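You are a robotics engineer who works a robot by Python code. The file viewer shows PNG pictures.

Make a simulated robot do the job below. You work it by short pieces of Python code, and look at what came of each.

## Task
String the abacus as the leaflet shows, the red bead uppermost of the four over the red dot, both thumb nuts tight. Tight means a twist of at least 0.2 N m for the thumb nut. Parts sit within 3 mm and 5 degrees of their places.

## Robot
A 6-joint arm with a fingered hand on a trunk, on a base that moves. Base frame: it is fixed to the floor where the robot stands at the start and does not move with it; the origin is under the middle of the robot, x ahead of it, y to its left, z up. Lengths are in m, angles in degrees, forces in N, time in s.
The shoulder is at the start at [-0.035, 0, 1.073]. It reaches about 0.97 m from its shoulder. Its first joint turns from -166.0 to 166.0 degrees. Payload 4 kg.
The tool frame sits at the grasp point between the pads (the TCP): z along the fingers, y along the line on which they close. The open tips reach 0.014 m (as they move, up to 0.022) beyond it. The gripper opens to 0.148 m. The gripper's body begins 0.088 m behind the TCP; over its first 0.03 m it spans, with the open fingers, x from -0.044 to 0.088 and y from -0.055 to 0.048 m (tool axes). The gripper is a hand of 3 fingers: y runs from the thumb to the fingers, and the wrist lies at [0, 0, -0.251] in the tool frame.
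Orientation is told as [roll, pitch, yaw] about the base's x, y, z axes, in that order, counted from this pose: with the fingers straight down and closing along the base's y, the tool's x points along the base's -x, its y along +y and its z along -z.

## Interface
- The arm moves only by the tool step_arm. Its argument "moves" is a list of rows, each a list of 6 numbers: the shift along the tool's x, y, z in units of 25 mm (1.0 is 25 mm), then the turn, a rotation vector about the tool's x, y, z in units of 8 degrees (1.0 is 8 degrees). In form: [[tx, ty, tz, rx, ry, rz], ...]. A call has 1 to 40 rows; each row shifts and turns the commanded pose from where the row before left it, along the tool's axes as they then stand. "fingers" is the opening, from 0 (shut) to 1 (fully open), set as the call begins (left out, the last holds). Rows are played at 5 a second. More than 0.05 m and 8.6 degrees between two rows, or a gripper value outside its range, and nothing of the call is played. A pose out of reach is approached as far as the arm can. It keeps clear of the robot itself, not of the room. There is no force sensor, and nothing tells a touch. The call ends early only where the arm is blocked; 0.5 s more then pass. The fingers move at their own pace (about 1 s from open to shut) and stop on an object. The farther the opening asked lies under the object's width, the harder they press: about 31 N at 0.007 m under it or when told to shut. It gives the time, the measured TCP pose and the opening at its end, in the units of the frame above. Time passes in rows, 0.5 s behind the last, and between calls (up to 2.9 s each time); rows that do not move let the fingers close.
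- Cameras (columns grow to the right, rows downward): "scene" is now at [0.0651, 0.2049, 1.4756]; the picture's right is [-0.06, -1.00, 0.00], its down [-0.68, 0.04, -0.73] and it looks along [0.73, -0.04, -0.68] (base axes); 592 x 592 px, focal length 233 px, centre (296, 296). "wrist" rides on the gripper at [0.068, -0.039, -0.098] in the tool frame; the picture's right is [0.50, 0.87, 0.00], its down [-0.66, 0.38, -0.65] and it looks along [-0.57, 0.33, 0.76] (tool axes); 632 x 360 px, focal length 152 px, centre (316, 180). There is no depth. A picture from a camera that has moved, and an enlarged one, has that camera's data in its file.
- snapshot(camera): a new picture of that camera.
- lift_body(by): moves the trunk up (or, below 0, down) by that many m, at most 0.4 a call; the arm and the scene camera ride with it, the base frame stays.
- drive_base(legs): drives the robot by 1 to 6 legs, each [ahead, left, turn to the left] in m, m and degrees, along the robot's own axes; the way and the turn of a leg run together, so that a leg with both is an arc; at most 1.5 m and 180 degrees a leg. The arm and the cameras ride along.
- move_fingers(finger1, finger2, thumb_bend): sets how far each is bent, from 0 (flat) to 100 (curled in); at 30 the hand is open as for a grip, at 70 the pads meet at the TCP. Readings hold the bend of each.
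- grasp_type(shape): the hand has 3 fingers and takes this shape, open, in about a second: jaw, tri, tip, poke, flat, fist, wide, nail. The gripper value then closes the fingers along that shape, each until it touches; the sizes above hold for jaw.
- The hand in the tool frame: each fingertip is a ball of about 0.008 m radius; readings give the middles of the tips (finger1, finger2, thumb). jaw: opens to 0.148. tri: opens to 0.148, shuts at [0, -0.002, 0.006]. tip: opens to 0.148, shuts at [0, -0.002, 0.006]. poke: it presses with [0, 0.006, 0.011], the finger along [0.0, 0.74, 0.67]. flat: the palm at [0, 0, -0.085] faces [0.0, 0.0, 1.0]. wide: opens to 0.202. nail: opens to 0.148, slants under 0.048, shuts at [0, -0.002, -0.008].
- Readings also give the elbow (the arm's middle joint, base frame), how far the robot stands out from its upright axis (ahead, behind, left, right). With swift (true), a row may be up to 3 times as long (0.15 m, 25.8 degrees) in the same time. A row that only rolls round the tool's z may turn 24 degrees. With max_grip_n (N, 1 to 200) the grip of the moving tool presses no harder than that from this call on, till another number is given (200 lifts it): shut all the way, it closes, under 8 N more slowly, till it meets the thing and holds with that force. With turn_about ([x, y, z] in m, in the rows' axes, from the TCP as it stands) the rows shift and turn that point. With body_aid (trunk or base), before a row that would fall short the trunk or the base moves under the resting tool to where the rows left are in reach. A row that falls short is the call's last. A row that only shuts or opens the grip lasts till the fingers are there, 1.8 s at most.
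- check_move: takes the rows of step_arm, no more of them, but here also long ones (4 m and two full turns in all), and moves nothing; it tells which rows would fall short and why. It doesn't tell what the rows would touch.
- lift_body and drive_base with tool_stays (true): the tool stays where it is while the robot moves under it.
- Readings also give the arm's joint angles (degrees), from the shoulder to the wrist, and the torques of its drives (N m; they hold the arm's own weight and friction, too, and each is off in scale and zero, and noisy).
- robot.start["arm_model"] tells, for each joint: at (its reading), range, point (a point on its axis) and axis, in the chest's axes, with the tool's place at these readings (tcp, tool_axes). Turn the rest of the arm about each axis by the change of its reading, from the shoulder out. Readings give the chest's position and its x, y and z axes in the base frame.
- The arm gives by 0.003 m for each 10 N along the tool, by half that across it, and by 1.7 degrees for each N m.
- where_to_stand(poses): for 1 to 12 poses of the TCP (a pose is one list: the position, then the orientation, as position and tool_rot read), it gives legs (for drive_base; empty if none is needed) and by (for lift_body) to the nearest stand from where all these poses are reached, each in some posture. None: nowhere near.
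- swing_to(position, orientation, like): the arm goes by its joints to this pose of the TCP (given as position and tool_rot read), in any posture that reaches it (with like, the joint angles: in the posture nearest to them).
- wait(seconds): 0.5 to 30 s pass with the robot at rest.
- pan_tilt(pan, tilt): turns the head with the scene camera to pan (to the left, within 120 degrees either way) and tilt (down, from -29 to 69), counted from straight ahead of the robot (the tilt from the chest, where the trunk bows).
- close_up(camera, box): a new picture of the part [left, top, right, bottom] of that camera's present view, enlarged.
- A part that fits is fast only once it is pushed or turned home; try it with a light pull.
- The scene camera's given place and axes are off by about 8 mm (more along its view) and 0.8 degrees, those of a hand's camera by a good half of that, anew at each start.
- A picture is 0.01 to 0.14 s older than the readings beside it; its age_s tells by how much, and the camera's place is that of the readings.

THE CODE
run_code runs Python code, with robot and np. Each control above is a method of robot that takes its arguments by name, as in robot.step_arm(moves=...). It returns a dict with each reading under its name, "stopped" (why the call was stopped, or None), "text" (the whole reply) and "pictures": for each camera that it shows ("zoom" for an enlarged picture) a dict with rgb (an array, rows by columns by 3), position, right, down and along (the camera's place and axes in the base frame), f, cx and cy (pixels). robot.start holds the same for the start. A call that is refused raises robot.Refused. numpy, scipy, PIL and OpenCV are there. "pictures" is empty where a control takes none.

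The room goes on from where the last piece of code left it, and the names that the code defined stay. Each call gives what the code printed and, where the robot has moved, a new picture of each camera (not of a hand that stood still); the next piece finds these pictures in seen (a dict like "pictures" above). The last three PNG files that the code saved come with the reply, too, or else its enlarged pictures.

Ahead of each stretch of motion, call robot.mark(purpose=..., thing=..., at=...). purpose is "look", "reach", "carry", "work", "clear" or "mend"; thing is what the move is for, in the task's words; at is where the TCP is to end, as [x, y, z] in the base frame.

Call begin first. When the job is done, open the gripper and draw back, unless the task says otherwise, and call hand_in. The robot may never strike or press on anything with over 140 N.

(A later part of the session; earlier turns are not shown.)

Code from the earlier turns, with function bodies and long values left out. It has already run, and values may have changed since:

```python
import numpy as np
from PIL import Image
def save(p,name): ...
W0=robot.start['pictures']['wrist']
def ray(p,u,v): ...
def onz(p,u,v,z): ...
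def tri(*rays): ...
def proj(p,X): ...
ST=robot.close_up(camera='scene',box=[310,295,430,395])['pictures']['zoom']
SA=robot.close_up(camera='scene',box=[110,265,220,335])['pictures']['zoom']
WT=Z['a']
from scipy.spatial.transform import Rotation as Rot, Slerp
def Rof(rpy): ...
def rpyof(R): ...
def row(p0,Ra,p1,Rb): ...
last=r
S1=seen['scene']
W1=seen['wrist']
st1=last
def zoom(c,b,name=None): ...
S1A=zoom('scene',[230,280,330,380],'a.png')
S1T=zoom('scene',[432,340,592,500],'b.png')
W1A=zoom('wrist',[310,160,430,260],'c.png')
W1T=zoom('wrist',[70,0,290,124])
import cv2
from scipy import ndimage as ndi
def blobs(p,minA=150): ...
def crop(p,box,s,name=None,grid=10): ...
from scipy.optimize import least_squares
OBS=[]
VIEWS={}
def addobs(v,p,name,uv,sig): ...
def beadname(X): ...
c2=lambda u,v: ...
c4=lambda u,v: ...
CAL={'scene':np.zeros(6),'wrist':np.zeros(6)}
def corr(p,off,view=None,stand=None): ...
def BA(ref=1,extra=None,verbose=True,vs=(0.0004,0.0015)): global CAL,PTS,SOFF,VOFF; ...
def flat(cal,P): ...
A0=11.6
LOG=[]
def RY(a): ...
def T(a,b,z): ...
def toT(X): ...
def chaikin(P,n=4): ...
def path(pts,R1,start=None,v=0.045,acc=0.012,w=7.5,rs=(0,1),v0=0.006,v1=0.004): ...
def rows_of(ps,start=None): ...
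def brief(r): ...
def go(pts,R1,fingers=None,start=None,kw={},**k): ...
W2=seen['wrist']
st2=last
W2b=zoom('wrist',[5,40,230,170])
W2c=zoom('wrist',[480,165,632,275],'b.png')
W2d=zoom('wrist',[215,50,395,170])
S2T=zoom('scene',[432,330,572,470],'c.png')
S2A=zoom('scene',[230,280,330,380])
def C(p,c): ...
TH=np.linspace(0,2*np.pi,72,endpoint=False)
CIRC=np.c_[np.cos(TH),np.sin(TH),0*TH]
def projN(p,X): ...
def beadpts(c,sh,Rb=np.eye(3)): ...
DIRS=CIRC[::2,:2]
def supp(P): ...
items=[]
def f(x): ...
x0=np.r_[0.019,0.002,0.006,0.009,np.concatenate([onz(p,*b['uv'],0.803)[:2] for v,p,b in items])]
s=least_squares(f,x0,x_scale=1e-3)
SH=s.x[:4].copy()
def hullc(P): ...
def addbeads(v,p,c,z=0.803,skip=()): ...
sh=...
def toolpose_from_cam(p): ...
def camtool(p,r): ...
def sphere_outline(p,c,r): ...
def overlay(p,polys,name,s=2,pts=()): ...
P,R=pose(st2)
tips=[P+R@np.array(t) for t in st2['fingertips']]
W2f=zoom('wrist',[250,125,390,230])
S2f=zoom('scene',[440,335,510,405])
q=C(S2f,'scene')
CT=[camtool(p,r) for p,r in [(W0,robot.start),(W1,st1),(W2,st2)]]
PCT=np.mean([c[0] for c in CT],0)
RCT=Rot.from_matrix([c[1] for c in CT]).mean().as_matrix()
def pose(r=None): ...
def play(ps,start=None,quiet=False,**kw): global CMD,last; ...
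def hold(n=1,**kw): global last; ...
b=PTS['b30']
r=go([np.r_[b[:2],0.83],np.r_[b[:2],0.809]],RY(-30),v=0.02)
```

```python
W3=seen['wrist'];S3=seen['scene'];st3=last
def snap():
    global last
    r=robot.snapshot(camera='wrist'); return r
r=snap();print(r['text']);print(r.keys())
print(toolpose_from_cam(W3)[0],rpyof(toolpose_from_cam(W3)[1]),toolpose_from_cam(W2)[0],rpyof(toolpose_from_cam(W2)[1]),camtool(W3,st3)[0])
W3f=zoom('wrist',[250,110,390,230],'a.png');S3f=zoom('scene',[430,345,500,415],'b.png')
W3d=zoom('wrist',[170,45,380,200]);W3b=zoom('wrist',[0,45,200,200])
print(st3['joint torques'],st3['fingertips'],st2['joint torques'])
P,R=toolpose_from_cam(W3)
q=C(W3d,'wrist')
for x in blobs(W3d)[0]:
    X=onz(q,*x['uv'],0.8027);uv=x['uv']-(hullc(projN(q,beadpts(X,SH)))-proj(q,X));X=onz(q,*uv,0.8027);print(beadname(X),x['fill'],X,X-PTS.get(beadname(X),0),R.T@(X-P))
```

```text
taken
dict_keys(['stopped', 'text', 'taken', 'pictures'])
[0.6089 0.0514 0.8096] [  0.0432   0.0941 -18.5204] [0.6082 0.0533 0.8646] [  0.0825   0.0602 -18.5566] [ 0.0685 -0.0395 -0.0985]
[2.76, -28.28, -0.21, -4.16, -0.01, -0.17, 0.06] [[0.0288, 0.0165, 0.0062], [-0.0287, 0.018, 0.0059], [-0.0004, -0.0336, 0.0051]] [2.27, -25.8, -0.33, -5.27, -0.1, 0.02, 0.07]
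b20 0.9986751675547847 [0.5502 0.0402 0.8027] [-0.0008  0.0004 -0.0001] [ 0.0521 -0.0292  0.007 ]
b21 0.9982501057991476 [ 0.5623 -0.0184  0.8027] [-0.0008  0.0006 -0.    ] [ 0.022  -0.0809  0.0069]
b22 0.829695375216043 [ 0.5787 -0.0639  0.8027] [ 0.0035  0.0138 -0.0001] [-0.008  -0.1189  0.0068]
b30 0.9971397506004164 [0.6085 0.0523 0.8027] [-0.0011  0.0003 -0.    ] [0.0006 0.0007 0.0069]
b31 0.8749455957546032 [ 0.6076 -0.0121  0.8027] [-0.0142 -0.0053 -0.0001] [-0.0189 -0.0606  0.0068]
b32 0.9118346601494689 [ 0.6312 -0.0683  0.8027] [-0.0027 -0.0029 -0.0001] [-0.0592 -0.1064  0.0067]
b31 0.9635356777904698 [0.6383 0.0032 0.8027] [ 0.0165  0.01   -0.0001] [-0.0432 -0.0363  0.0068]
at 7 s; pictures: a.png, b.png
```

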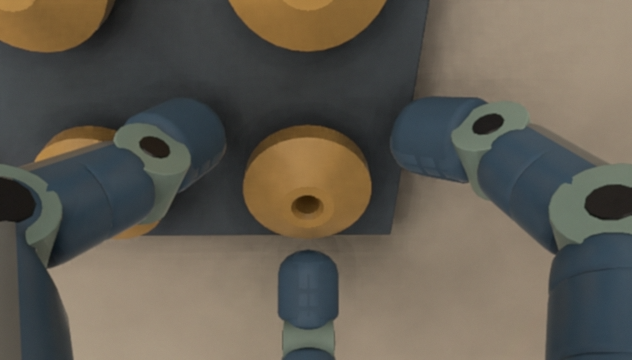

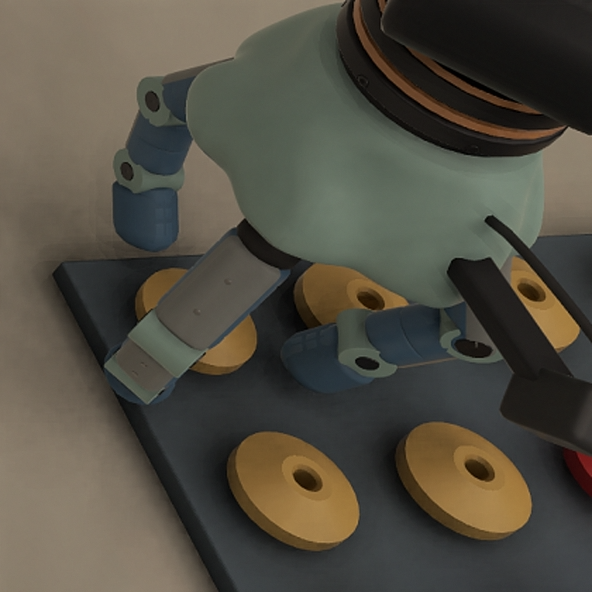

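```python
VIEWS.update({'W3':('wrist',1),'S3':('scene',1)})
addbeads('W3',W3d,'wrist');addbeads('W3',W3b,'wrist');addbeads('S3',S3f,'scene')
BA(extra=flat,verbose=False,vs=(0.0003,0.001));print(CAL,PTS['b30'],PTS['r0'],VOFF['W3'],VOFF['W2'])
CUR=toolpose_from_cam(W3)
def pose(r=None):
    if r is not None: return np.array(r['position'],float),Rof(r['tool_rot'])
    return CUR
def look():
    global CUR,WP
    WP=robot.snapshot(camera='wrist')['pictures']['wrist'];CUR=toolpose_from_cam(WP);return CUR
def play(ps,start=None,quiet=False,**kw):
    global last,CMD
    r=robot.step_arm(moves=rows_of(ps,start),**kw);last=r;CMD=ps[-1];LOG.append({k:r[k] for k in r if k!='pictures'})
    P,R=look();CT.append(camtool(WP,r))
    if not quiet or r['stopped']:
        brief(r); print('   err mm',((P-ps[-1][0])*1000).round(2),'deg',np.degrees(Rot.from_matrix(R@ps[-1][1].T).as_rotvec()).round(2))
    return r
def hold(n=1,quiet=False,**kw):
    global last
    r=robot.step_arm(moves=[[0]*6]*n,**kw);last=r;LOG.append({k:r[k] for k in r if k!='pictures'});look()
    if not quiet or r['stopped']: brief(r)
    return r
b=PTS['b30'];P,R=pose()
tg=np.r_[P[:2],b[2]+0.0055]
print(tg-P)
r=play([(tg,R),(tg,R),(tg,R)],fingers=0.0,max_grip_n=8)
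print(r['fingertips'],r['joint torques'])
W4f=zoom('wrist',[250,110,390,230],'a.png');S4f=zoom('scene',[430,345,500,415],'b.png')
```

```text
{'scene': array([-0.0018, -0.0039, -0.0007, -0.0022,  0.0062, -0.0021]), 'wrist': array([-0.0009, -0.0025, -0.0018,  0.0093,  0.0028, -0.0008])} [0.6088 0.0517 0.8023] [0.6343 0.5195 0.9784] [ 0.0003 -0.0003  0.0001  0.001   0.0005  0.0002] [-0.0003  0.0004 -0.0001 -0.0003  0.0001  0.0004]
[ 0.      0.     -0.0018]
t 8.1 pos [0.6106, 0.0517, 0.8071] T [ 0.6085 -0.0721  0.8071] rot [0.2, 0.1, -18.5] open 0.0328 bend [61.0, 61.0, 61.0] stop None
   err mm [-0.31  0.33 -0.24] deg [-0.04 -0.04 -0.07]
[[0.0208, 0.0128, 0.006], [-0.0224, 0.013, 0.0064], [-0.0004, -0.0235, 0.0055]] [2.43, -27.46, -0.03, -4.4, -0.08, 0.05, 0.08]
at 8 s; pictures: scene, wrist, a.png, b.png
```

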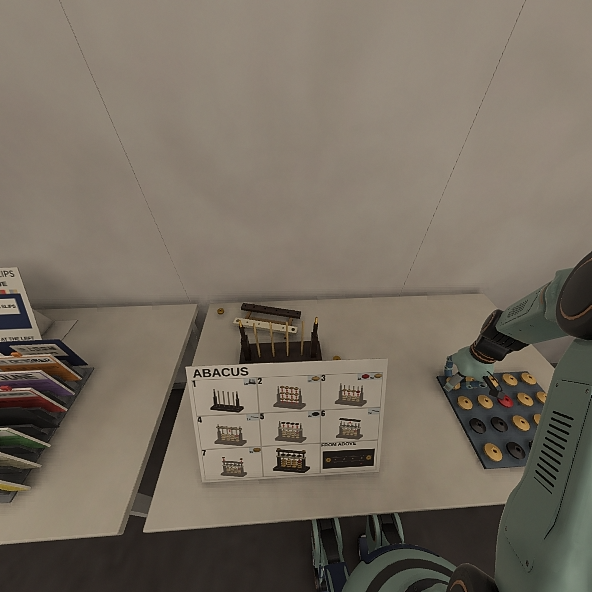

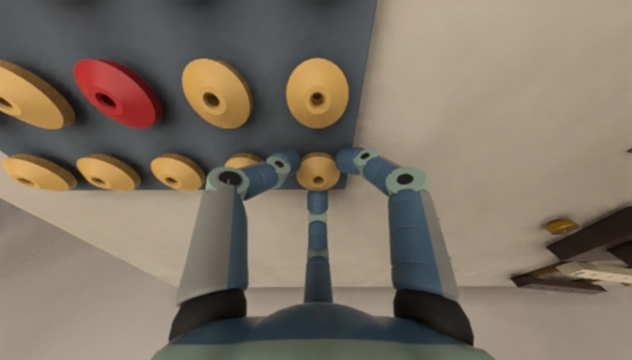

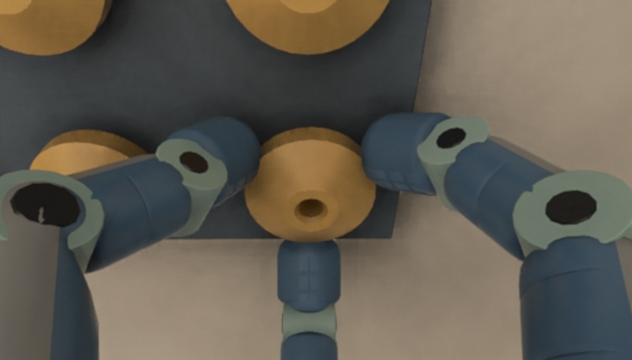

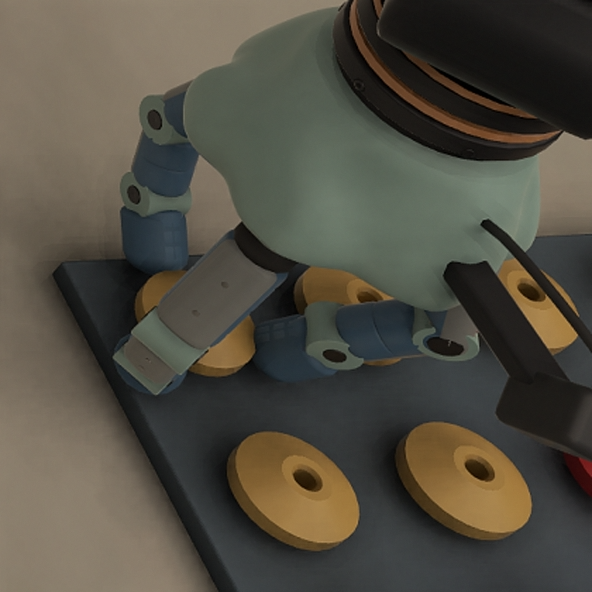

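```python
print('leaflet corner',toT(tri(ray(C(S1,'scene'),388.5,359),ray(C(W1A,'wrist'),411,139))[0]))
for n in ['r0','r1','r2','r3','sR','sL']: print(n,toT(PTS[n]))
P,R=pose();a=toT(P)
r0=toT(PTS['r0'])
ps=path([P+[0,0,0.09],T(r0[0],0.12,1.03),T(r0[0],0.30,1.04)],RY(36),rs=(0.1,0.9))
print(len(ps),robot.check_move(moves=rows_of(ps))['text'])
robot.mark(purpose='carry',thing='tan bead 1 onto the rod over the red dot',at=[float(x) for x in PTS['r0']-[0,0,0.009]])
r=play(ps);print(r['fingertips'],r['joint angles'])
W5f=zoom('wrist',[250,110,390,230],'a.png');W5a=zoom('wrist',[200,60,480,260],'b.png');S5A=zoom('scene',[235,270,375,380],'c.png');st5=r
```

```text
leaflet corner [0.5565 0.2178 1.0453]
r0 [0.7259 0.3813 0.9784]
r1 [0.7257 0.4272 0.9786]
r2 [0.7258 0.4729 0.9786]
r3 [0.726  0.519  0.9781]
sR [0.7263 0.3444 0.9918]
sL [0.7258 0.5562 0.992 ]
15 every row is in reach
fingertips at the last pose, as now bent (base frame): [[0.627, 0.433, 1.034], [0.656, 0.465, 1.034], [0.669, 0.423, 1.034]]
t 11.6 pos [0.652, 0.44, 1.0409] T [0.7272 0.2999 1.0409] rot [-0.2, -0.1, 47.7] open 0.0318 bend [62.0, 62.0, 61.0] stop None
   err mm [-0.07  0.34  0.52] deg [-0.08 -0.17  0.18]
[[0.0202, 0.0115, 0.0061], [-0.0207, 0.013, 0.0053], [0.0002, -0.0232, 0.0064]] [-9.0, 17.0, 0.0, 86.2, -1.8, 67.2, -116.3]
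at 12 s; pictures: scene, wrist, a.png, b.png, c.png
```

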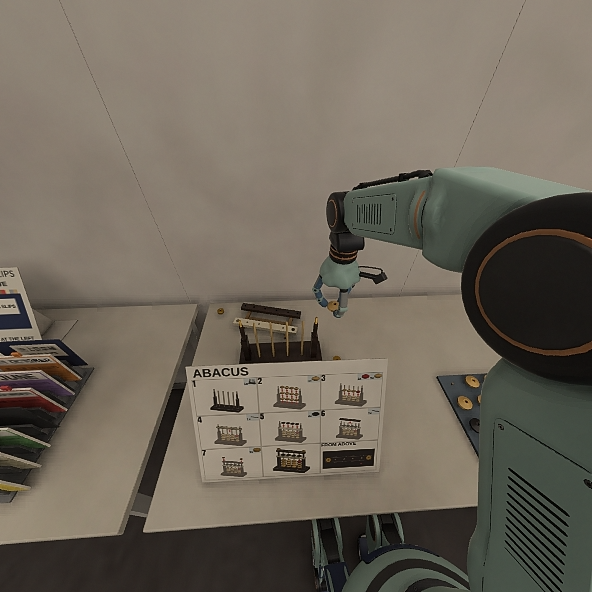

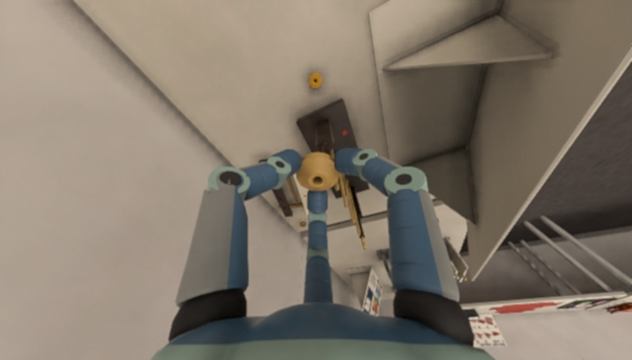

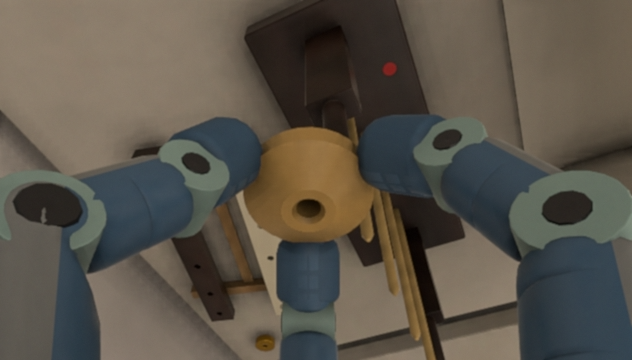

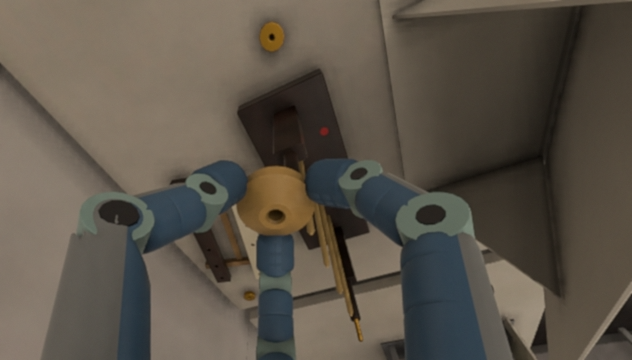

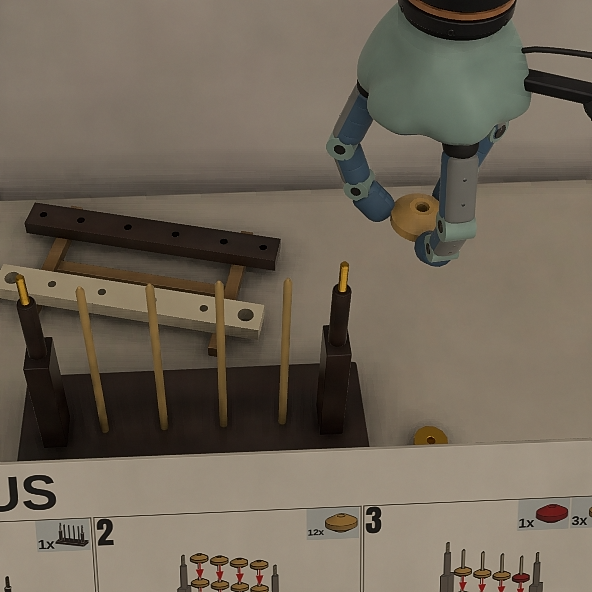

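```python
W5g=zoom('wrist',[290,150,395,255]);S5g=zoom('scene',[245,275,345,375])
W5g=zoom('wrist',[285,150,390,209]);W5h=zoom('wrist',[285,195,390,254])
q=C(W5g,'wrist');overlay(q,[],'a.png',pts=[proj(q,PTS[n]) for n in ['r0','r1','r2','r3','sL']])
q=C(W5h,'wrist');overlay(q,[],'b.png',pts=[proj(q,PTS[n]) for n in ['r0','r1','r2','r3','sL','t3','t4','t5']])
q=C(S5g,'scene');crop(S5g,[40,90,592,300],3,'c.png');print([ (proj(q,PTS[n])-[40,90])*3 for n in ['r0','r1','r2','r3','sR']])
```

```text
[array([913.3757, 545.8061]), array([623.1125, 556.8955]), array([332.7684, 567.9243]), array([ 37.6121, 580.3095]), array([1150.6695,  478.1852])]
at 12 s; pictures: a.png, b.png, c.png
```

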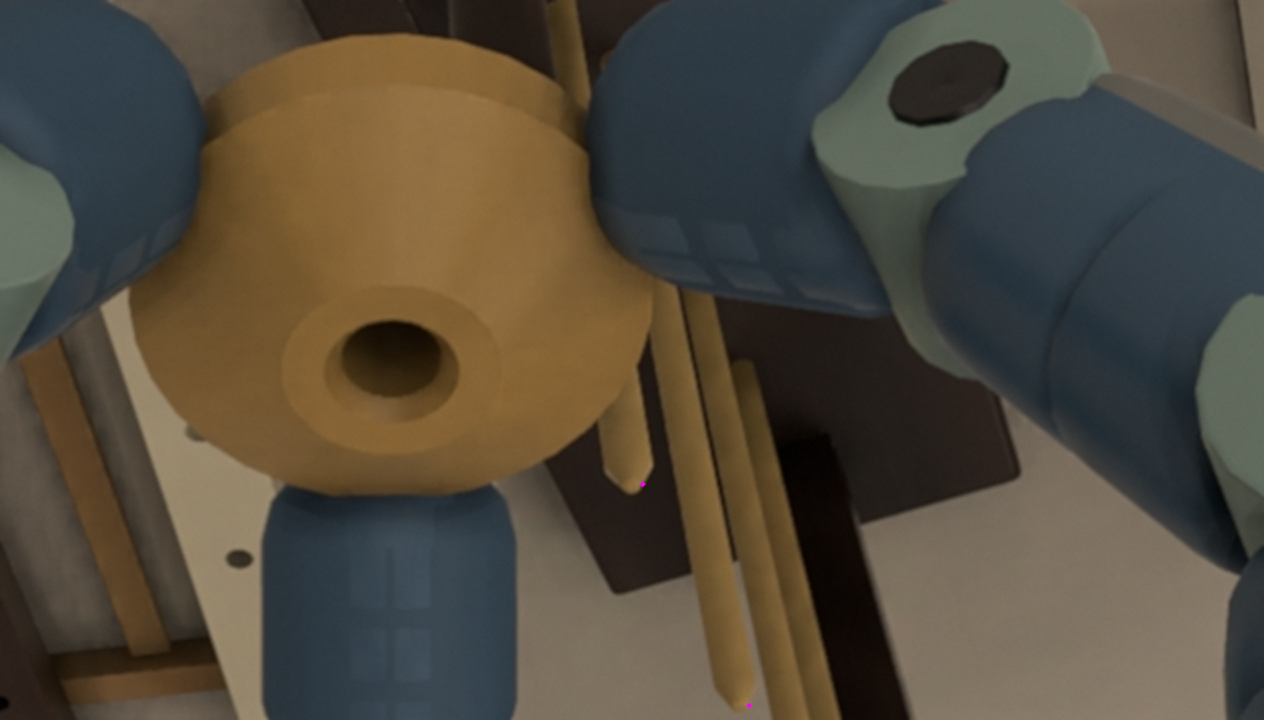

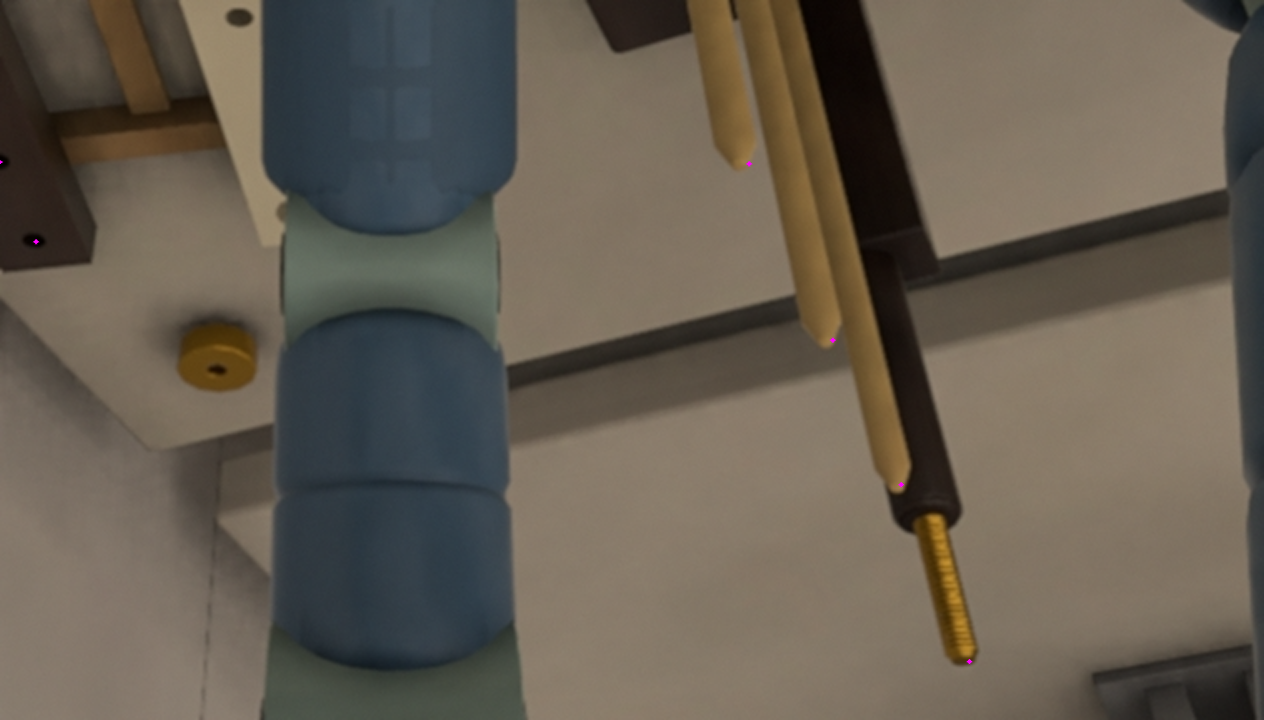

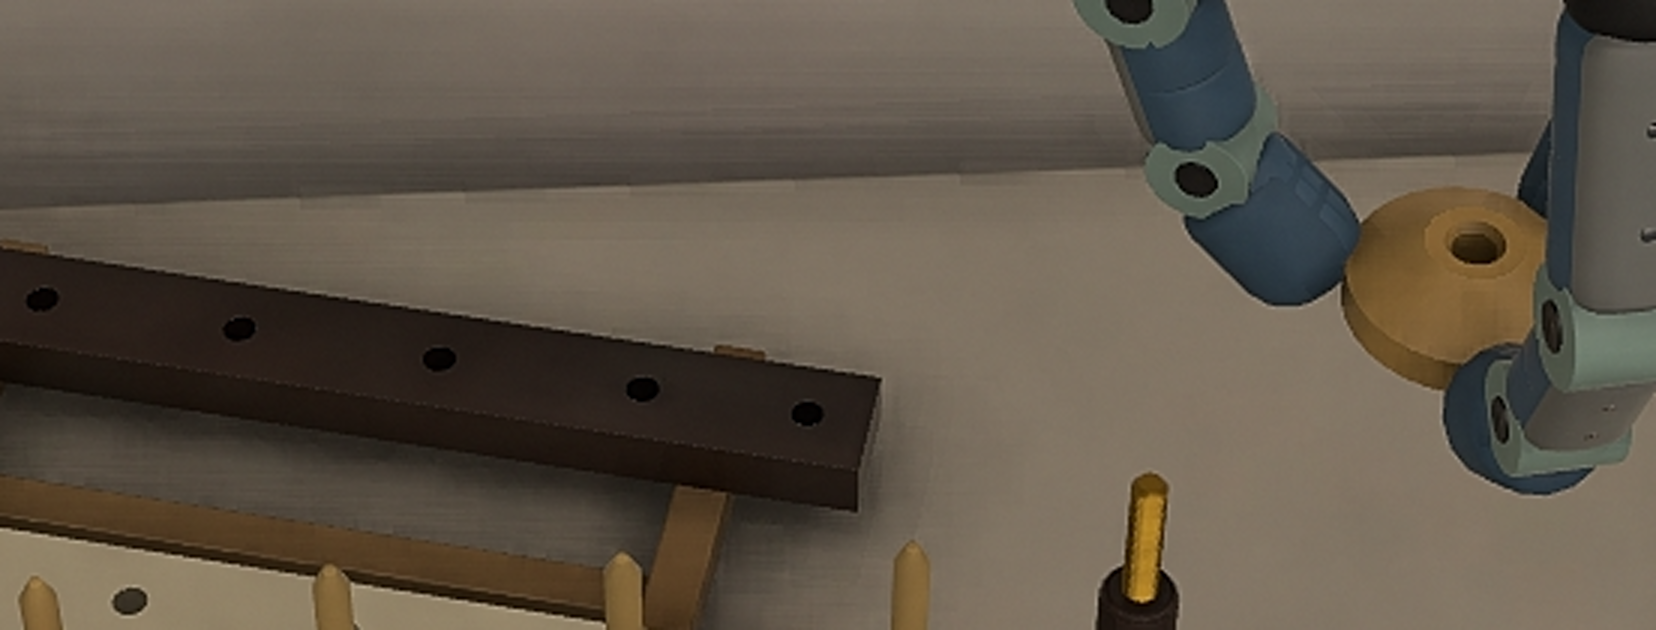

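```python
VIEWS.update({'W5':('wrist',1),'S5':('scene',1)})
h=lambda u,v:(u/2,v/2)
for nm,uv in dict(r0=(632,487),h5=(392,370)).items(): addobs('W5',W5g,nm,h(*uv),1.0)
for nm,uv in dict(r1=(740,164),r2=(826,342),r3=(897,487),sL=(963,658),t5=(34,241),n2=(217,370),m4=(239,17)).items(): addobs('W5',W5h,nm,h(*uv),1.0)
for nm,uv in dict(r0=(912,545),r1=(624,557),r2=(330,568),r3=(36,580),sR=(1150,479),t0=(807,413),t1=(642,389),t2=(439,359),t3=(239,329),t4=(42,299),m3=(130,601),h5=(1475,243)).items(): addobs('S5',S5g,nm,(40+uv[0]/3,90+uv[1]/3),0.7)
addobs('W5',W5a,'n1',(272,37),0.7);addobs('S5',S5A,'n1',(430,438),0.7);addobs('W1',W1A,'n1',(199,52),0.7);addobs('W2',W2c,'n1',(264,113),1.0)
addobs('W1',W1A,'n2',c4(779,596),0.7);addobs('S0',SA,'n2',(79,304),3)
P5,R5=pose()
def ex(cal,P):
    x=R5.T@(P['h5']-P5); return flat(cal,P)+[x[:2]/0.001]
BA(extra=ex,vs=(0.0003,0.001))
print('hole in tool',R5.T@(PTS['h5']-P5))
for n in ['r0','r1','r2','r3','sR','sL']: print(n,toT(PTS[n]))
```

```text
rms 3.3099017485238322
scene [-0.0035 -0.0047  0.0001 -0.0012  0.0084 -0.0006] +- [0.001  0.0027 0.0025 0.0015 0.0017 0.0017]
wrist [-0.0008 -0.0022 -0.001   0.0075  0.0005  0.0005] +- [0.0006 0.0023 0.0027 0.0012 0.0015 0.0018]
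{0: array([-0.0027, -0.0018, -0.0028])}
S0 [0.0001 0.0001 0.0001 0.0003 0.0004 0.0006]
S1 [-0.     -0.0001 -0.0001  0.     -0.0003 -0.0002]
S2 [-0.      0.      0.     -0.0001 -0.0001 -0.0001]
S3 [ 0.     -0.      0.     -0.0002 -0.0001  0.0001]
S5 [-0.     -0.      0.0001 -0.      0.0001 -0.0004]
W0 [-0.0001 -0.0001 -0.0001 -0.0004  0.0004 -0.0001]
W1 [ 0.      0.      0.0002 -0.0005 -0.0008 -0.0005]
W2 [-0.0003  0.0004 -0.0001 -0.0003  0.0001  0.0003]
W3 [ 0.0004 -0.0003  0.0001  0.0013  0.0005  0.0002]
W5 [ 0.     -0.     -0.0001  0.0005 -0.      0.0001]
b00 [0.4334 0.0159 0.8018] [0.0008 0.0007 0.0035]
b03 [ 0.4695 -0.1604  0.8018] [0.001  0.0008 0.0035]
b04 [ 0.4814 -0.2192  0.8018] [0.0012 0.0009 0.0035]
b12 [ 0.5163 -0.0898  0.8019] [0.0009 0.0008 0.0035]
b13 [ 0.5283 -0.1485  0.8018] [0.001  0.0009 0.0035]
b14 [ 0.5404 -0.2072  0.8018] [0.0011 0.0009 0.0035]
b20 [0.5512 0.0398 0.8018] [0.0008 0.0007 0.0035]
b21 [ 0.5632 -0.0191  0.8018] [0.0008 0.0007 0.0035]
b22 [ 0.5752 -0.0779  0.8017] [0.0009 0.0008 0.0035]
b23 [ 0.5872 -0.1366  0.8019] [0.001  0.0009 0.0035]
b24 [ 0.5991 -0.1953  0.8018] [0.0011 0.001  0.0035]
b30 [0.6099 0.0517 0.8018] [0.0008 0.0008 0.0035]
b31 [ 0.6219 -0.0071  0.8019] [0.0009 0.0008 0.0035]
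b32 [ 0.6338 -0.0658  0.8019] [0.001  0.0009 0.0035]
b33 [ 0.6457 -0.1245  0.802 ] [0.001  0.0009 0.0035]
b34 [ 0.6578 -0.1832  0.802 ] [0.0011 0.001  0.0035]
h5 [0.6499 0.44   1.0449] [0.0007 0.0008 0.0035]
m0 [0.7363 0.5645 0.808 ] [0.0011 0.001  0.0036]
m1 [0.7386 0.6019 0.8079] [0.0012 0.0011 0.0036]
m3 [0.7429 0.6936 0.8081] [0.0013 0.0011 0.0036]
m4 [0.7459 0.7395 0.8077] [0.0014 0.0012 0.0036]
m5 [0.7464 0.7773 0.808 ] [0.0016 0.0015 0.0036]
n1 [0.6452 0.4032 0.7947] [0.0009 0.0008 0.0036]
n2 [0.7972 0.8656 0.797 ] [0.0021 0.0038 0.0043]
r0 [0.6363 0.5203 0.9784] [0.0008 0.0008 0.0035]
r1 [0.627  0.5651 0.9785] [0.0009 0.0008 0.0035]
r2 [0.6179 0.6101 0.9786] [0.001  0.0009 0.0035]
r3 [0.6086 0.6552 0.9785] [0.0011 0.0009 0.0035]
sL [0.6013 0.6917 0.9916] [0.0011 0.001  0.0035]
sR [0.6442 0.4841 0.9915] [0.0009 0.0008 0.0035]
t0 [0.8166 0.5608 0.8079] [0.0012 0.0011 0.0036]
t1 [0.8184 0.5978 0.808 ] [0.0012 0.0012 0.0036]
t2 [0.8205 0.6438 0.8082] [0.0013 0.0012 0.0036]
t3 [0.8231 0.6897 0.8079] [0.0014 0.0013 0.0036]
t4 [0.8259 0.7358 0.8076] [0.0014 0.0013 0.0036]
t5 [0.8278 0.773  0.8077] [0.0015 0.0014 0.0036]
outlier W5 m4 [16.2681 56.0467]
outlier S5 n1 [0.8683 2.9751]
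hole in tool [ 0.0006  0.0004 -0.0044]
r0 [0.728  0.3817 0.9784]
r1 [0.7278 0.4274 0.9785]
r2 [0.728  0.4734 0.9786]
r3 [0.728  0.5194 0.9785]
sR [0.7284 0.3446 0.9915]
sL [0.7281 0.5567 0.9916]
at 12 s; pictures: none, as the robot has not moved
```

```python
OBS[:]=[o for o in OBS if not((o[0],o[2]) in [('W5','m4'),('S5','n1')])]
BA(extra=ex,vs=(0.0003,0.001),verbose=False)
HB=R5.T@(PTS['h5']-P5);print(HB,CAL,[toT(PTS[n]) for n in ['r0','r1','r2','r3']])
Rr=RY(36)
def over(rod,Rr,z,hb=None):
    hb=HB if hb is None else hb
    p=PTS[rod]-Rr@np.r_[hb[:2],0];p[2]=z;return p
tg=over('r0',Rr,1.016)
r=go([tg+[0,0,0.02],tg],Rr,v=0.025)
st6=r;P6,R6=pose()
W6g=zoom('wrist',[265,120,370,195]);S6g=zoom('scene',[245,275,345,375])
hole=P6+R6@HB
q=C(W6g,'wrist');overlay(q,[],'a.png',pts=[proj(q,PTS[n]) for n in ['r0','r1','sR']]+[proj(q,hole)])
q=C(S6g,'scene');overlay(q,[],'b.png',pts=[proj(q,PTS[n]) for n in ['r0','r1','r2','r3','sR','sL']]+[proj(q,hole)])
```

```text
[ 0.0005  0.0005 -0.004 ] {'scene': array([-0.0034, -0.0046, -0.0003, -0.0017,  0.0079, -0.001 ]), 'wrist': array([-0.0008, -0.0023, -0.0012,  0.0083,  0.0012,  0.0004])} [array([0.7278, 0.3819, 0.9779]), array([0.7276, 0.4277, 0.9781]), array([0.7277, 0.4737, 0.9781]), array([0.7277, 0.5198, 0.978 ])]
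t 13.2 pos [0.6357, 0.5198, 1.0166] T [0.7272 0.3814 1.0166] rot [-0.2, -0.1, 47.7] open 0.0318 bend [62.0, 62.0, 61.0] stop None
   err mm [-0.47 -1.31 -1.56] deg [-0.12 -0.09  0.17]
at 13 s; pictures: scene, wrist, a.png, b.png
```

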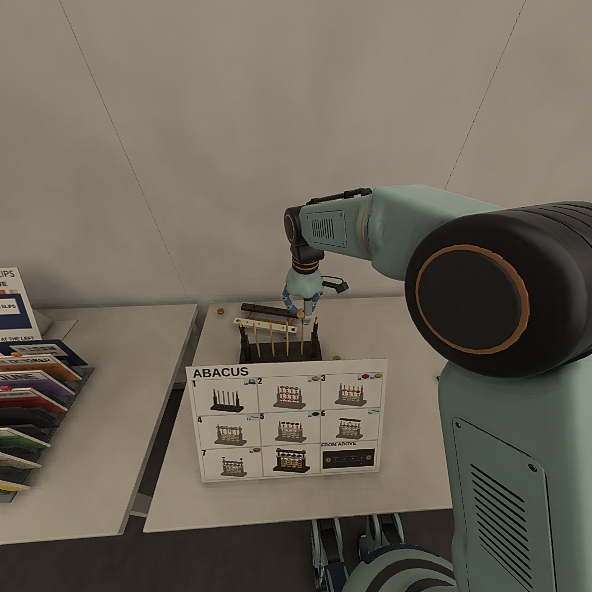

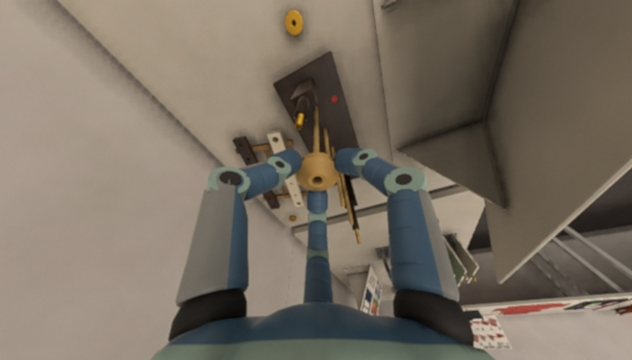

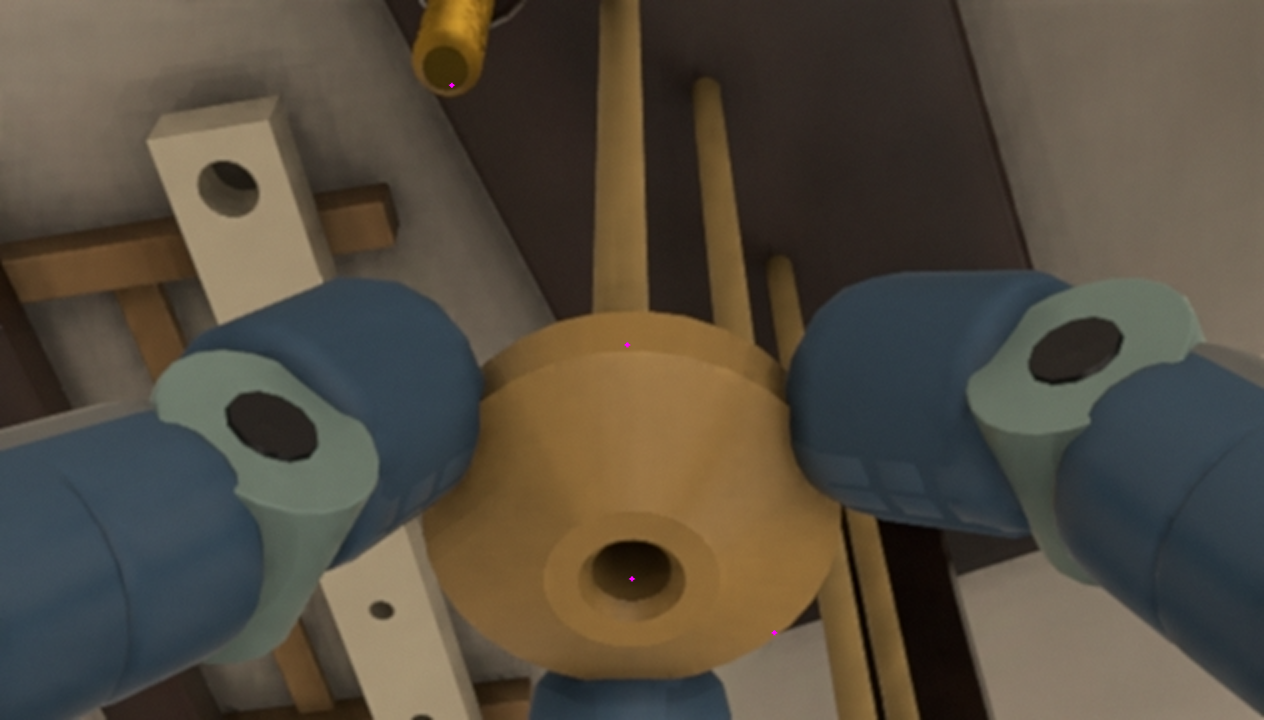

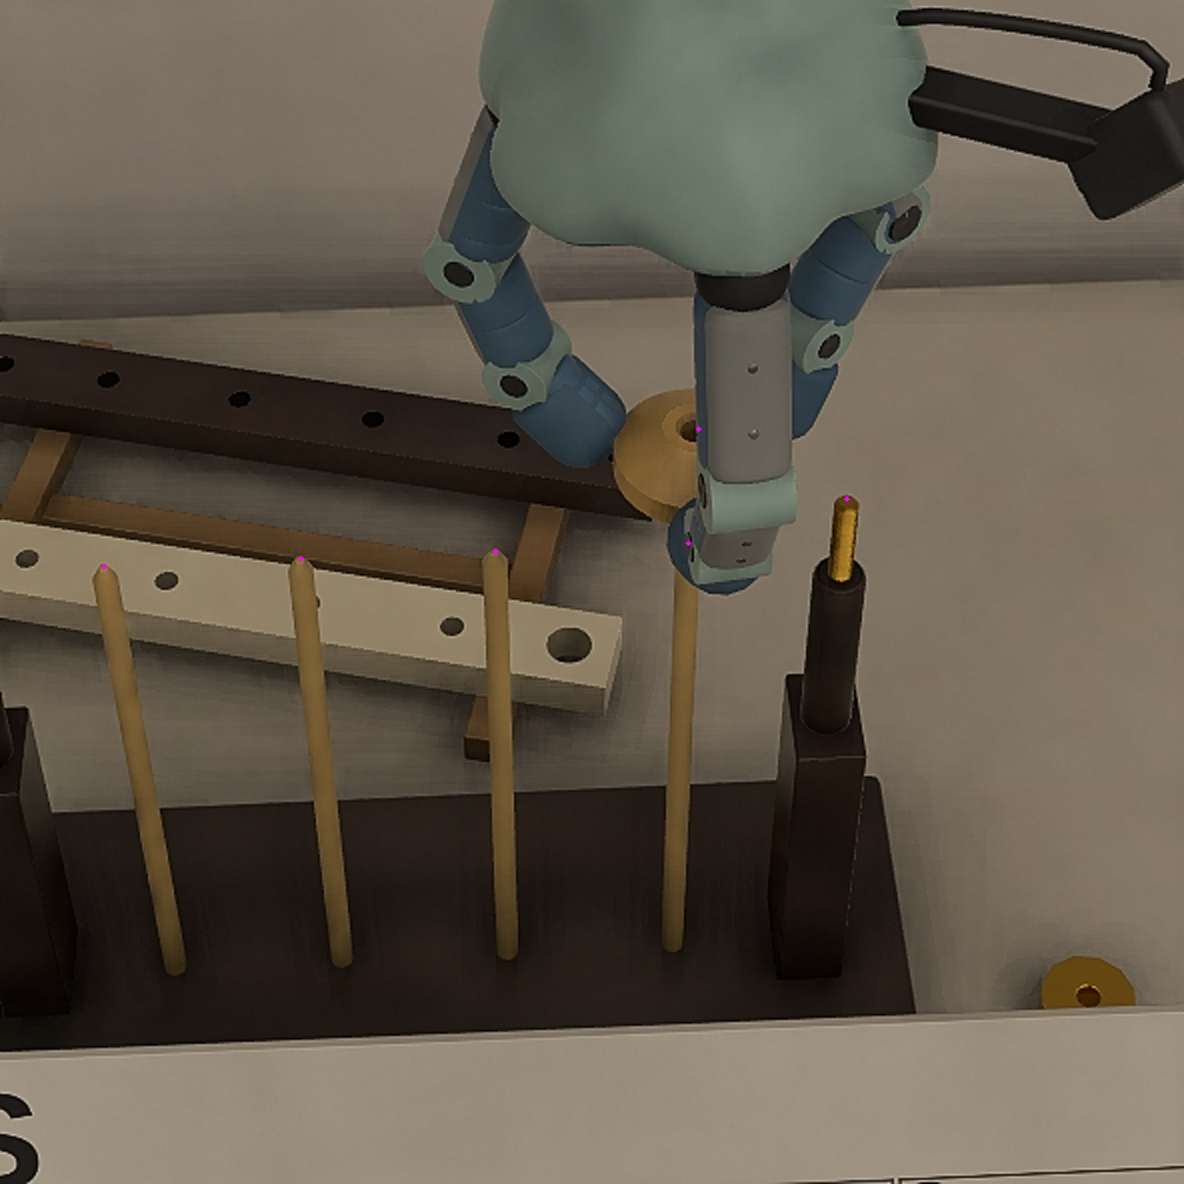

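```python
RES=[]
def pose(r=None):
    if r is not None: return np.array(r['position'],float),Rof(r['tool_rot'])
    return CMD
def resid(r,cam=True):
    P,R=pose(r);e=[np.r_[(P-CMD[0])*1000,np.degrees(Rot.from_matrix(R@CMD[1].T).as_rotvec())]]
    if cam:
        P,R=look();e.append(np.r_[(P-CMD[0])*1000,np.degrees(Rot.from_matrix(R@CMD[1].T).as_rotvec())])
    return np.array(e)
def play(ps,start=None,quiet=False,cam=True,**kw):
    global last,CMD
    r=robot.step_arm(moves=rows_of(ps,start),**kw);last=r;CMD=ps[-1];LOG.append({k:r[k] for k in r if k!='pictures'})
    e=resid(r,cam);RES.append((CMD[0].copy(),e));r['e']=e.mean(0)
    if not quiet or r['stopped']:
        brief(r); print('   res',e.round(2).tolist())
    return r
def hold(n=1,**kw): return play([CMD]*n,**kw)
tg=over('r0',Rr,0.9695)
r=go([tg],Rr,v=0.009);print(r['joint torques'],st6['joint torques'],r['fingertips'])
W7g=zoom('wrist',[265,120,370,195],'a.png');S7g=zoom('scene',[245,275,345,375],'b.png')
```

```text
t 14.9 pos [0.6371, 0.5192, 0.9698] T [0.7285 0.3805 0.9698] rot [-0.2, -0.2, 47.7] open 0.032 bend [62.0, 62.0, 62.0] stop None
   res [[0.21, -1.29, 0.3, 0.01, -0.28, 0.1], [-1.26, -0.75, -0.39, -0.01, -0.19, 0.06]]
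[-1.65, -27.35, -0.15, -5.3, -0.04, 0.56, 0.08] [-1.82, -27.04, 0.12, -5.99, 0.02, -0.16, 0.1] [[0.0202, 0.0119, 0.005], [-0.0207, 0.013, 0.0053], [-0.0005, -0.0243, 0.0059]]
at 15 s; pictures: scene, wrist, a.png, b.png
```

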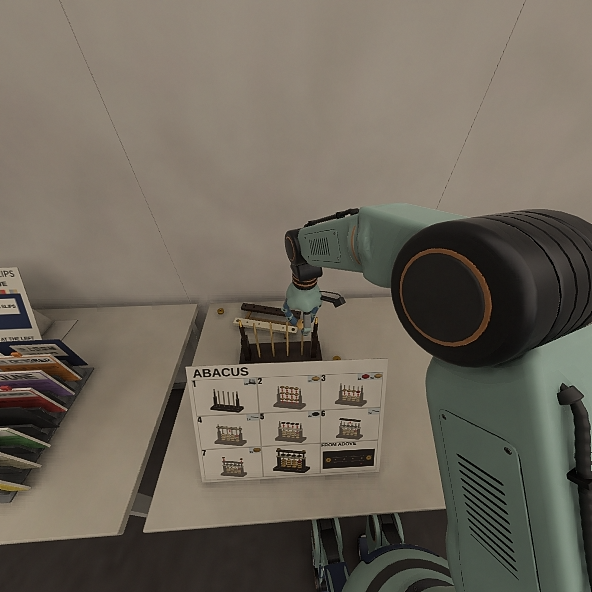

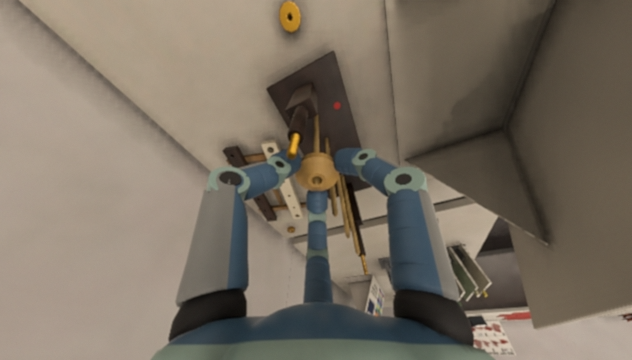

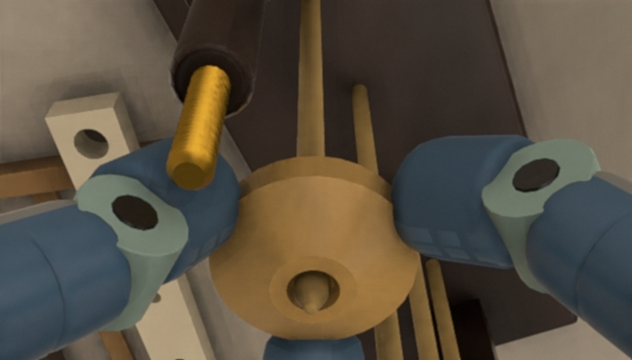

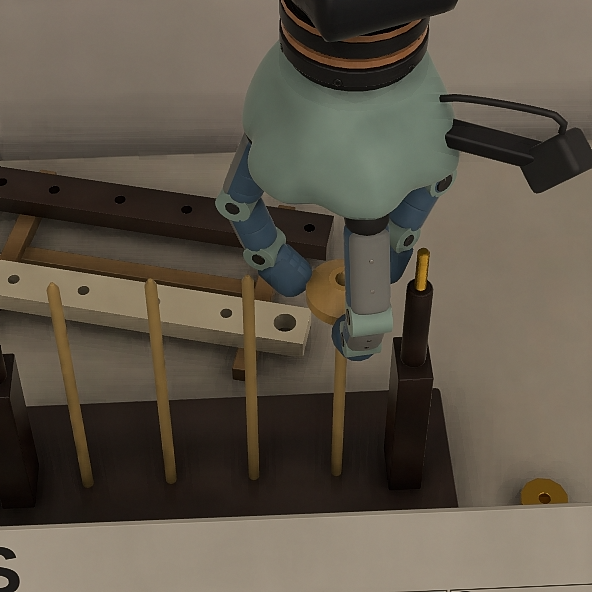

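```python
def blend(p0,pts):
    # pts: list of (point,din,dout) corners, last one a plain point
    P=[np.array(p0,float)]+[np.array(p[0] if isinstance(p,tuple) else p,float) for p in pts];out=[P[0]]
    for i,p in enumerate(pts[:-1],1):
        din,dout=p[1:] if isinstance(p,tuple) else (0,0)
        a,b,c=P[i-1],P[i],P[i+1];u=(a-b)/np.linalg.norm(a-b);w=(c-b)/np.linalg.norm(c-b)
        s=b+u*min(din,np.linalg.norm(out[-1]-b));e=b+w*min(dout,np.linalg.norm(c-b))
        for t in np.linspace(0,1,16): out.append((1-t)**2*s+2*t*(1-t)*b+t*t*e)
    out.append(P[-1]);return np.array(out)
def path(pts,R1,start=None,v=0.046,acc=0.011,w=7.5,rs=(0,1),v0=0.006,v1=0.004,slow_end=None):
    p0,Ra=start or pose()
    P=blend(p0,pts)
    s=np.r_[0,np.cumsum(np.linalg.norm(np.diff(P,axis=0),axis=1))];L=max(s[-1],1e-9)
    rv=Rot.from_matrix(R1@Ra.T).as_rotvec();ang=np.degrees(np.linalg.norm(rv))
    ss=np.linspace(0,L,800)
    vv=np.minimum(v,np.minimum(np.sqrt(v0**2+2*acc*ss),np.sqrt(v1**2+2*acc*(L-ss))))
    if slow_end: vv=np.minimum(vv,np.sqrt(slow_end[1]**2+2*acc*np.maximum(0,L-slow_end[0]-ss)))
    inr=(ss>=rs[0]*L-0.05)&(ss<=rs[1]*L+0.05)
    if ang>1e-3: vv=np.where(inr,np.minimum(vv,w/ang*L*(rs[1]-rs[0])),vv)
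    t=np.r_[0,np.cumsum(np.diff(ss)/(.5*(vv[1:]+vv[:-1])))];n=max(1,int(np.ceil(t[-1]-1e-6)))
    sk=np.interp(np.linspace(0,t[-1],n+1),t,ss)[1:]
    out=[]
    for x in sk:
        p=np.array([np.interp(x,s,P[:,i]) for i in range(3)]);u=np.clip((x/L-rs[0])/(rs[1]-rs[0]),0,1)
        out.append((p,Rot.from_rotvec(rv*u).as_matrix()@Ra))
    return out
def WT_(p):
    # wrist picture with its corrected camera in the tool frame
    q=dict(p);q.update(position=PCT,right=RCT[:,0],down=RCT[:,1],along=RCT[:,2]);return corr(q,CAL['wrist'])
def darkhole(p):
    q=WT_(p);c=proj(q,HB);k=p['f']/728.
    g=cv2.GaussianBlur(np.asarray(p['rgb'])[...,0].astype(np.float32),(0,0),1.5*k)
    yy,xx=np.mgrid[:g.shape[0],:g.shape[1]];d=np.hypot(xx+.5-c[0],yy+.5-c[1]);roi=d<48*k
    lo=np.percentile(g[roi],1.5);hi=np.percentile(g[roi],60)
    lab,n=ndi.label((g<lo+0.5*(hi-lo))&roi);i=np.argmax(ndi.sum(lab>0,lab,range(1,n+1)))+1
    ys,xs=np.nonzero(lab==i);o,dd=ray(q,xs.mean()+.5,ys.mean()+.5)
    return o+dd*(HB[2]-o[2])/dd[2],len(xs)/k/k
DH0,DA0=darkhole(W6g);print(DH0,DA0,darkhole(W5g),darkhole(W4f),darkhole(W5f))
GZ=0.8075
def to_bead(nm,yaw=-30,off=np.zeros(3)):
    P,R=pose();a=toT(P);b=np.r_[PTS[nm][:2],GZ]+off
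    pts=[(np.r_[P[:2],1.035],0.03,0.03),(T(0.728,0.10,1.03),0.12,0.16),(np.r_[b[:2],0.885],0.14,0.05),b]
    return [CMD]+path(pts,RY(yaw),rs=(0.12,0.88),slow_end=(0.015,0.012))
ps=to_bead('b31');print(len(ps));print(np.array([np.r_[toT(p),rpyof(R)[2]-A0] for p,R in ps]))
robot.mark(purpose='clear',thing='tan bead 1',at=[float(x) for x in ps[3][0]])
robot.mark(purpose='reach',thing='tan bead 2',at=[float(x) for x in ps[-1][0]])
r=play(ps,fingers=0.36)
Wg=zoom('wrist',[265,120,370,195],'a.png');zoom('scene',[230,280,330,380],'b.png')
x=darkhole(Wg);print(x,(x[0]-DH0)*1000)
```

```text
[ 0.0015  0.0001 -0.004 ] 982.0789111090224 (array([ 0.0016,  0.0002, -0.004 ]), 989.5515499146939) (array([ 0.0017,  0.0005, -0.004 ]), 979.210841351108) (array([ 0.0015,  0.0003, -0.004 ]), 1007.4080121753547)
20
[[  0.7285   0.3818   0.9695  36.    ]
 [  0.7285   0.3818   0.9809  36.    ]
 [  0.7285   0.3818   1.0031  36.    ]
 [  0.7285   0.3687   1.0313  36.    ]
 [  0.7284   0.3259   1.034   32.5635]
 [  0.7283   0.2803   1.0332  26.8043]
 [  0.7283   0.2347   1.0324  21.0452]
 [  0.7271   0.1892   1.0303  15.286 ]
 [  0.7217   0.1444   1.0233   9.5269]
 [  0.7125   0.1013   1.0118   3.7677]
 [  0.7      0.0602   0.9966  -1.9914]
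 [  0.6849   0.0212   0.9782  -7.7506]
 [  0.6677  -0.0156   0.9575 -13.5097]
 [  0.6496  -0.0508   0.9348 -19.2689]
 [  0.6322  -0.0842   0.9092 -25.028 ]
 [  0.6173  -0.1128   0.88   -30.    ]
 [  0.609   -0.1288   0.852  -30.    ]
 [  0.6074  -0.1319   0.8297 -30.    ]
 [  0.6074  -0.1319   0.8165 -30.    ]
 [  0.6074  -0.1319   0.8075 -30.    ]]
t 20.1 pos [0.6223, -0.0078, 0.8072] T [ 0.608  -0.1328  0.8072] rot [-0.2, 0.2, -18.2] open 0.0535 bend [56.0, 56.0, 56.0] stop None
   res [[0.77, -0.77, -0.3, -0.13, 0.25, 0.2], [0.04, -0.51, -1.61, -0.19, 0.32, 0.14]]
(array([ 0.0001,  0.0009, -0.004 ]), 926.0173218917896) [-1.3841  0.7526  0.    ]
at 20 s; pictures: scene, wrist, a.png, b.png
```

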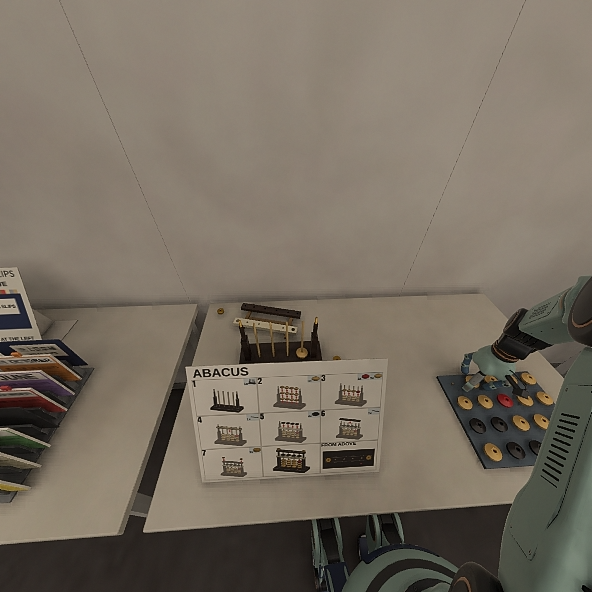

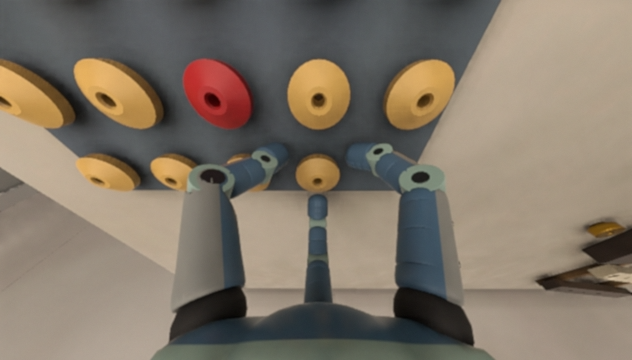

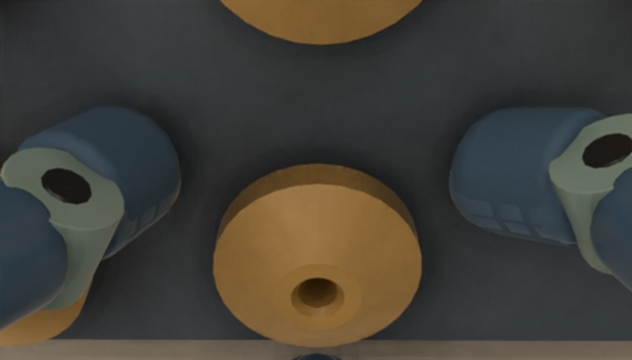

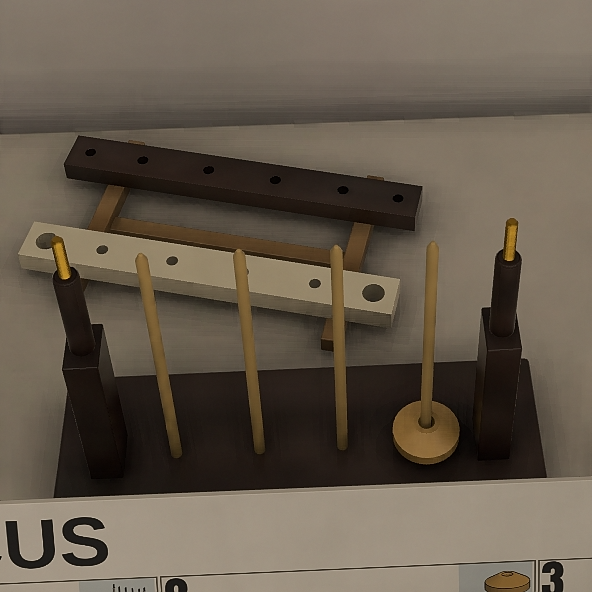

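```python
SHB=np.array([0.0185,0.0031,0.007,0.0095])
def fitbead(p):
    q=WT_(p);c=proj(q,[0,0,0.005])
    bs=blobs(p)[0];b=min(bs,key=lambda x:np.linalg.norm(x['uv']-c))
    f=lambda x:supp(projN(q,beadpts(x,SHB)))-(supp(b['cont'])+0.2)
    s=least_squares(f,[0,0,0.005],x_scale=1e-3);return (s.x*1000).round(2),round(np.std(s.fun),2),round(b['fill'],3)
print(fitbead(W3f),fitbead(W3d),fitbead(Wg))
SAn=zoom('scene',[230,280,330,380])
def shift(a,b,box):
    g=lambda p:cv2.cvtColor(p['rgb'],cv2.COLOR_RGB2GRAY).astype(np.float32)
    A=g(a)[box[1]:box[3],box[0]:box[2]];m=14;B=g(b)[box[1]-m:box[3]+m,box[0]-m:box[2]+m]
    c=cv2.matchTemplate(B,A,cv2.TM_CCOEFF_NORMED);y,x=np.unravel_index(c.argmax(),c.shape)
    sub=lambda l,m_,r:0.5*(l-r)/(l-2*m_+r)
    try: return np.array([x-m+sub(*c[y,x-1:x+2]),y-m+sub(*c[y-1:y+2,x])]).round(2),round(float(c.max()),2)
    except Exception: return np.array([x-m,y-m]),float(c.max())
def abacus_shift():
    global SAn
    SAn=zoom('scene',[230,280,330,380])
    return [shift(S2A,SAn,b) for b in ([490,205,535,280],[50,255,95,330],[60,130,200,185])]
print(abacus_shift());print({k:v for k,v in SAn.items() if k!='rgb'});print(last['joint torques'],last['fingertips'],last['robot x, y, heading'],last['chest position'])
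```

```text
(array([0.38, 0.32, 7.22]), np.float64(0.61), np.float64(0.998)) (array([0.64, 0.14, 6.76]), np.float64(0.46), np.float64(0.997)) (array([0.24, 1.04, 4.17]), np.float64(0.81), np.float64(0.999))
[(array([-0.04,  0.  ]), 0.99), (array([-0.09,  0.09]), 0.99), (array([-0.06, -0.01]), 1.0)]
{'position': array([0.2045, 0.4774, 1.4756]), 'right': array([ 0.1494, -0.9888,  0.    ]), 'down': array([-0.6764, -0.1022, -0.7294]), 'along': array([ 0.7212,  0.109 , -0.6841]), 'f': 1381.9, 'cx': 390.7, 'cy': 94.7, 'age_s': 0.043}
[3.47, -30.19, -0.17, -4.68, -0.04, -0.16, 0.05] [[0.0303, 0.017, 0.0058], [-0.0299, 0.018, 0.0066], [0.0002, -0.0345, 0.0066]] [0.1828, 0.2643, 11.5] [0.1194, 0.2489, 1.0778]
at 20 s; pictures: 103_zoom.png, 104_zoom.png
```

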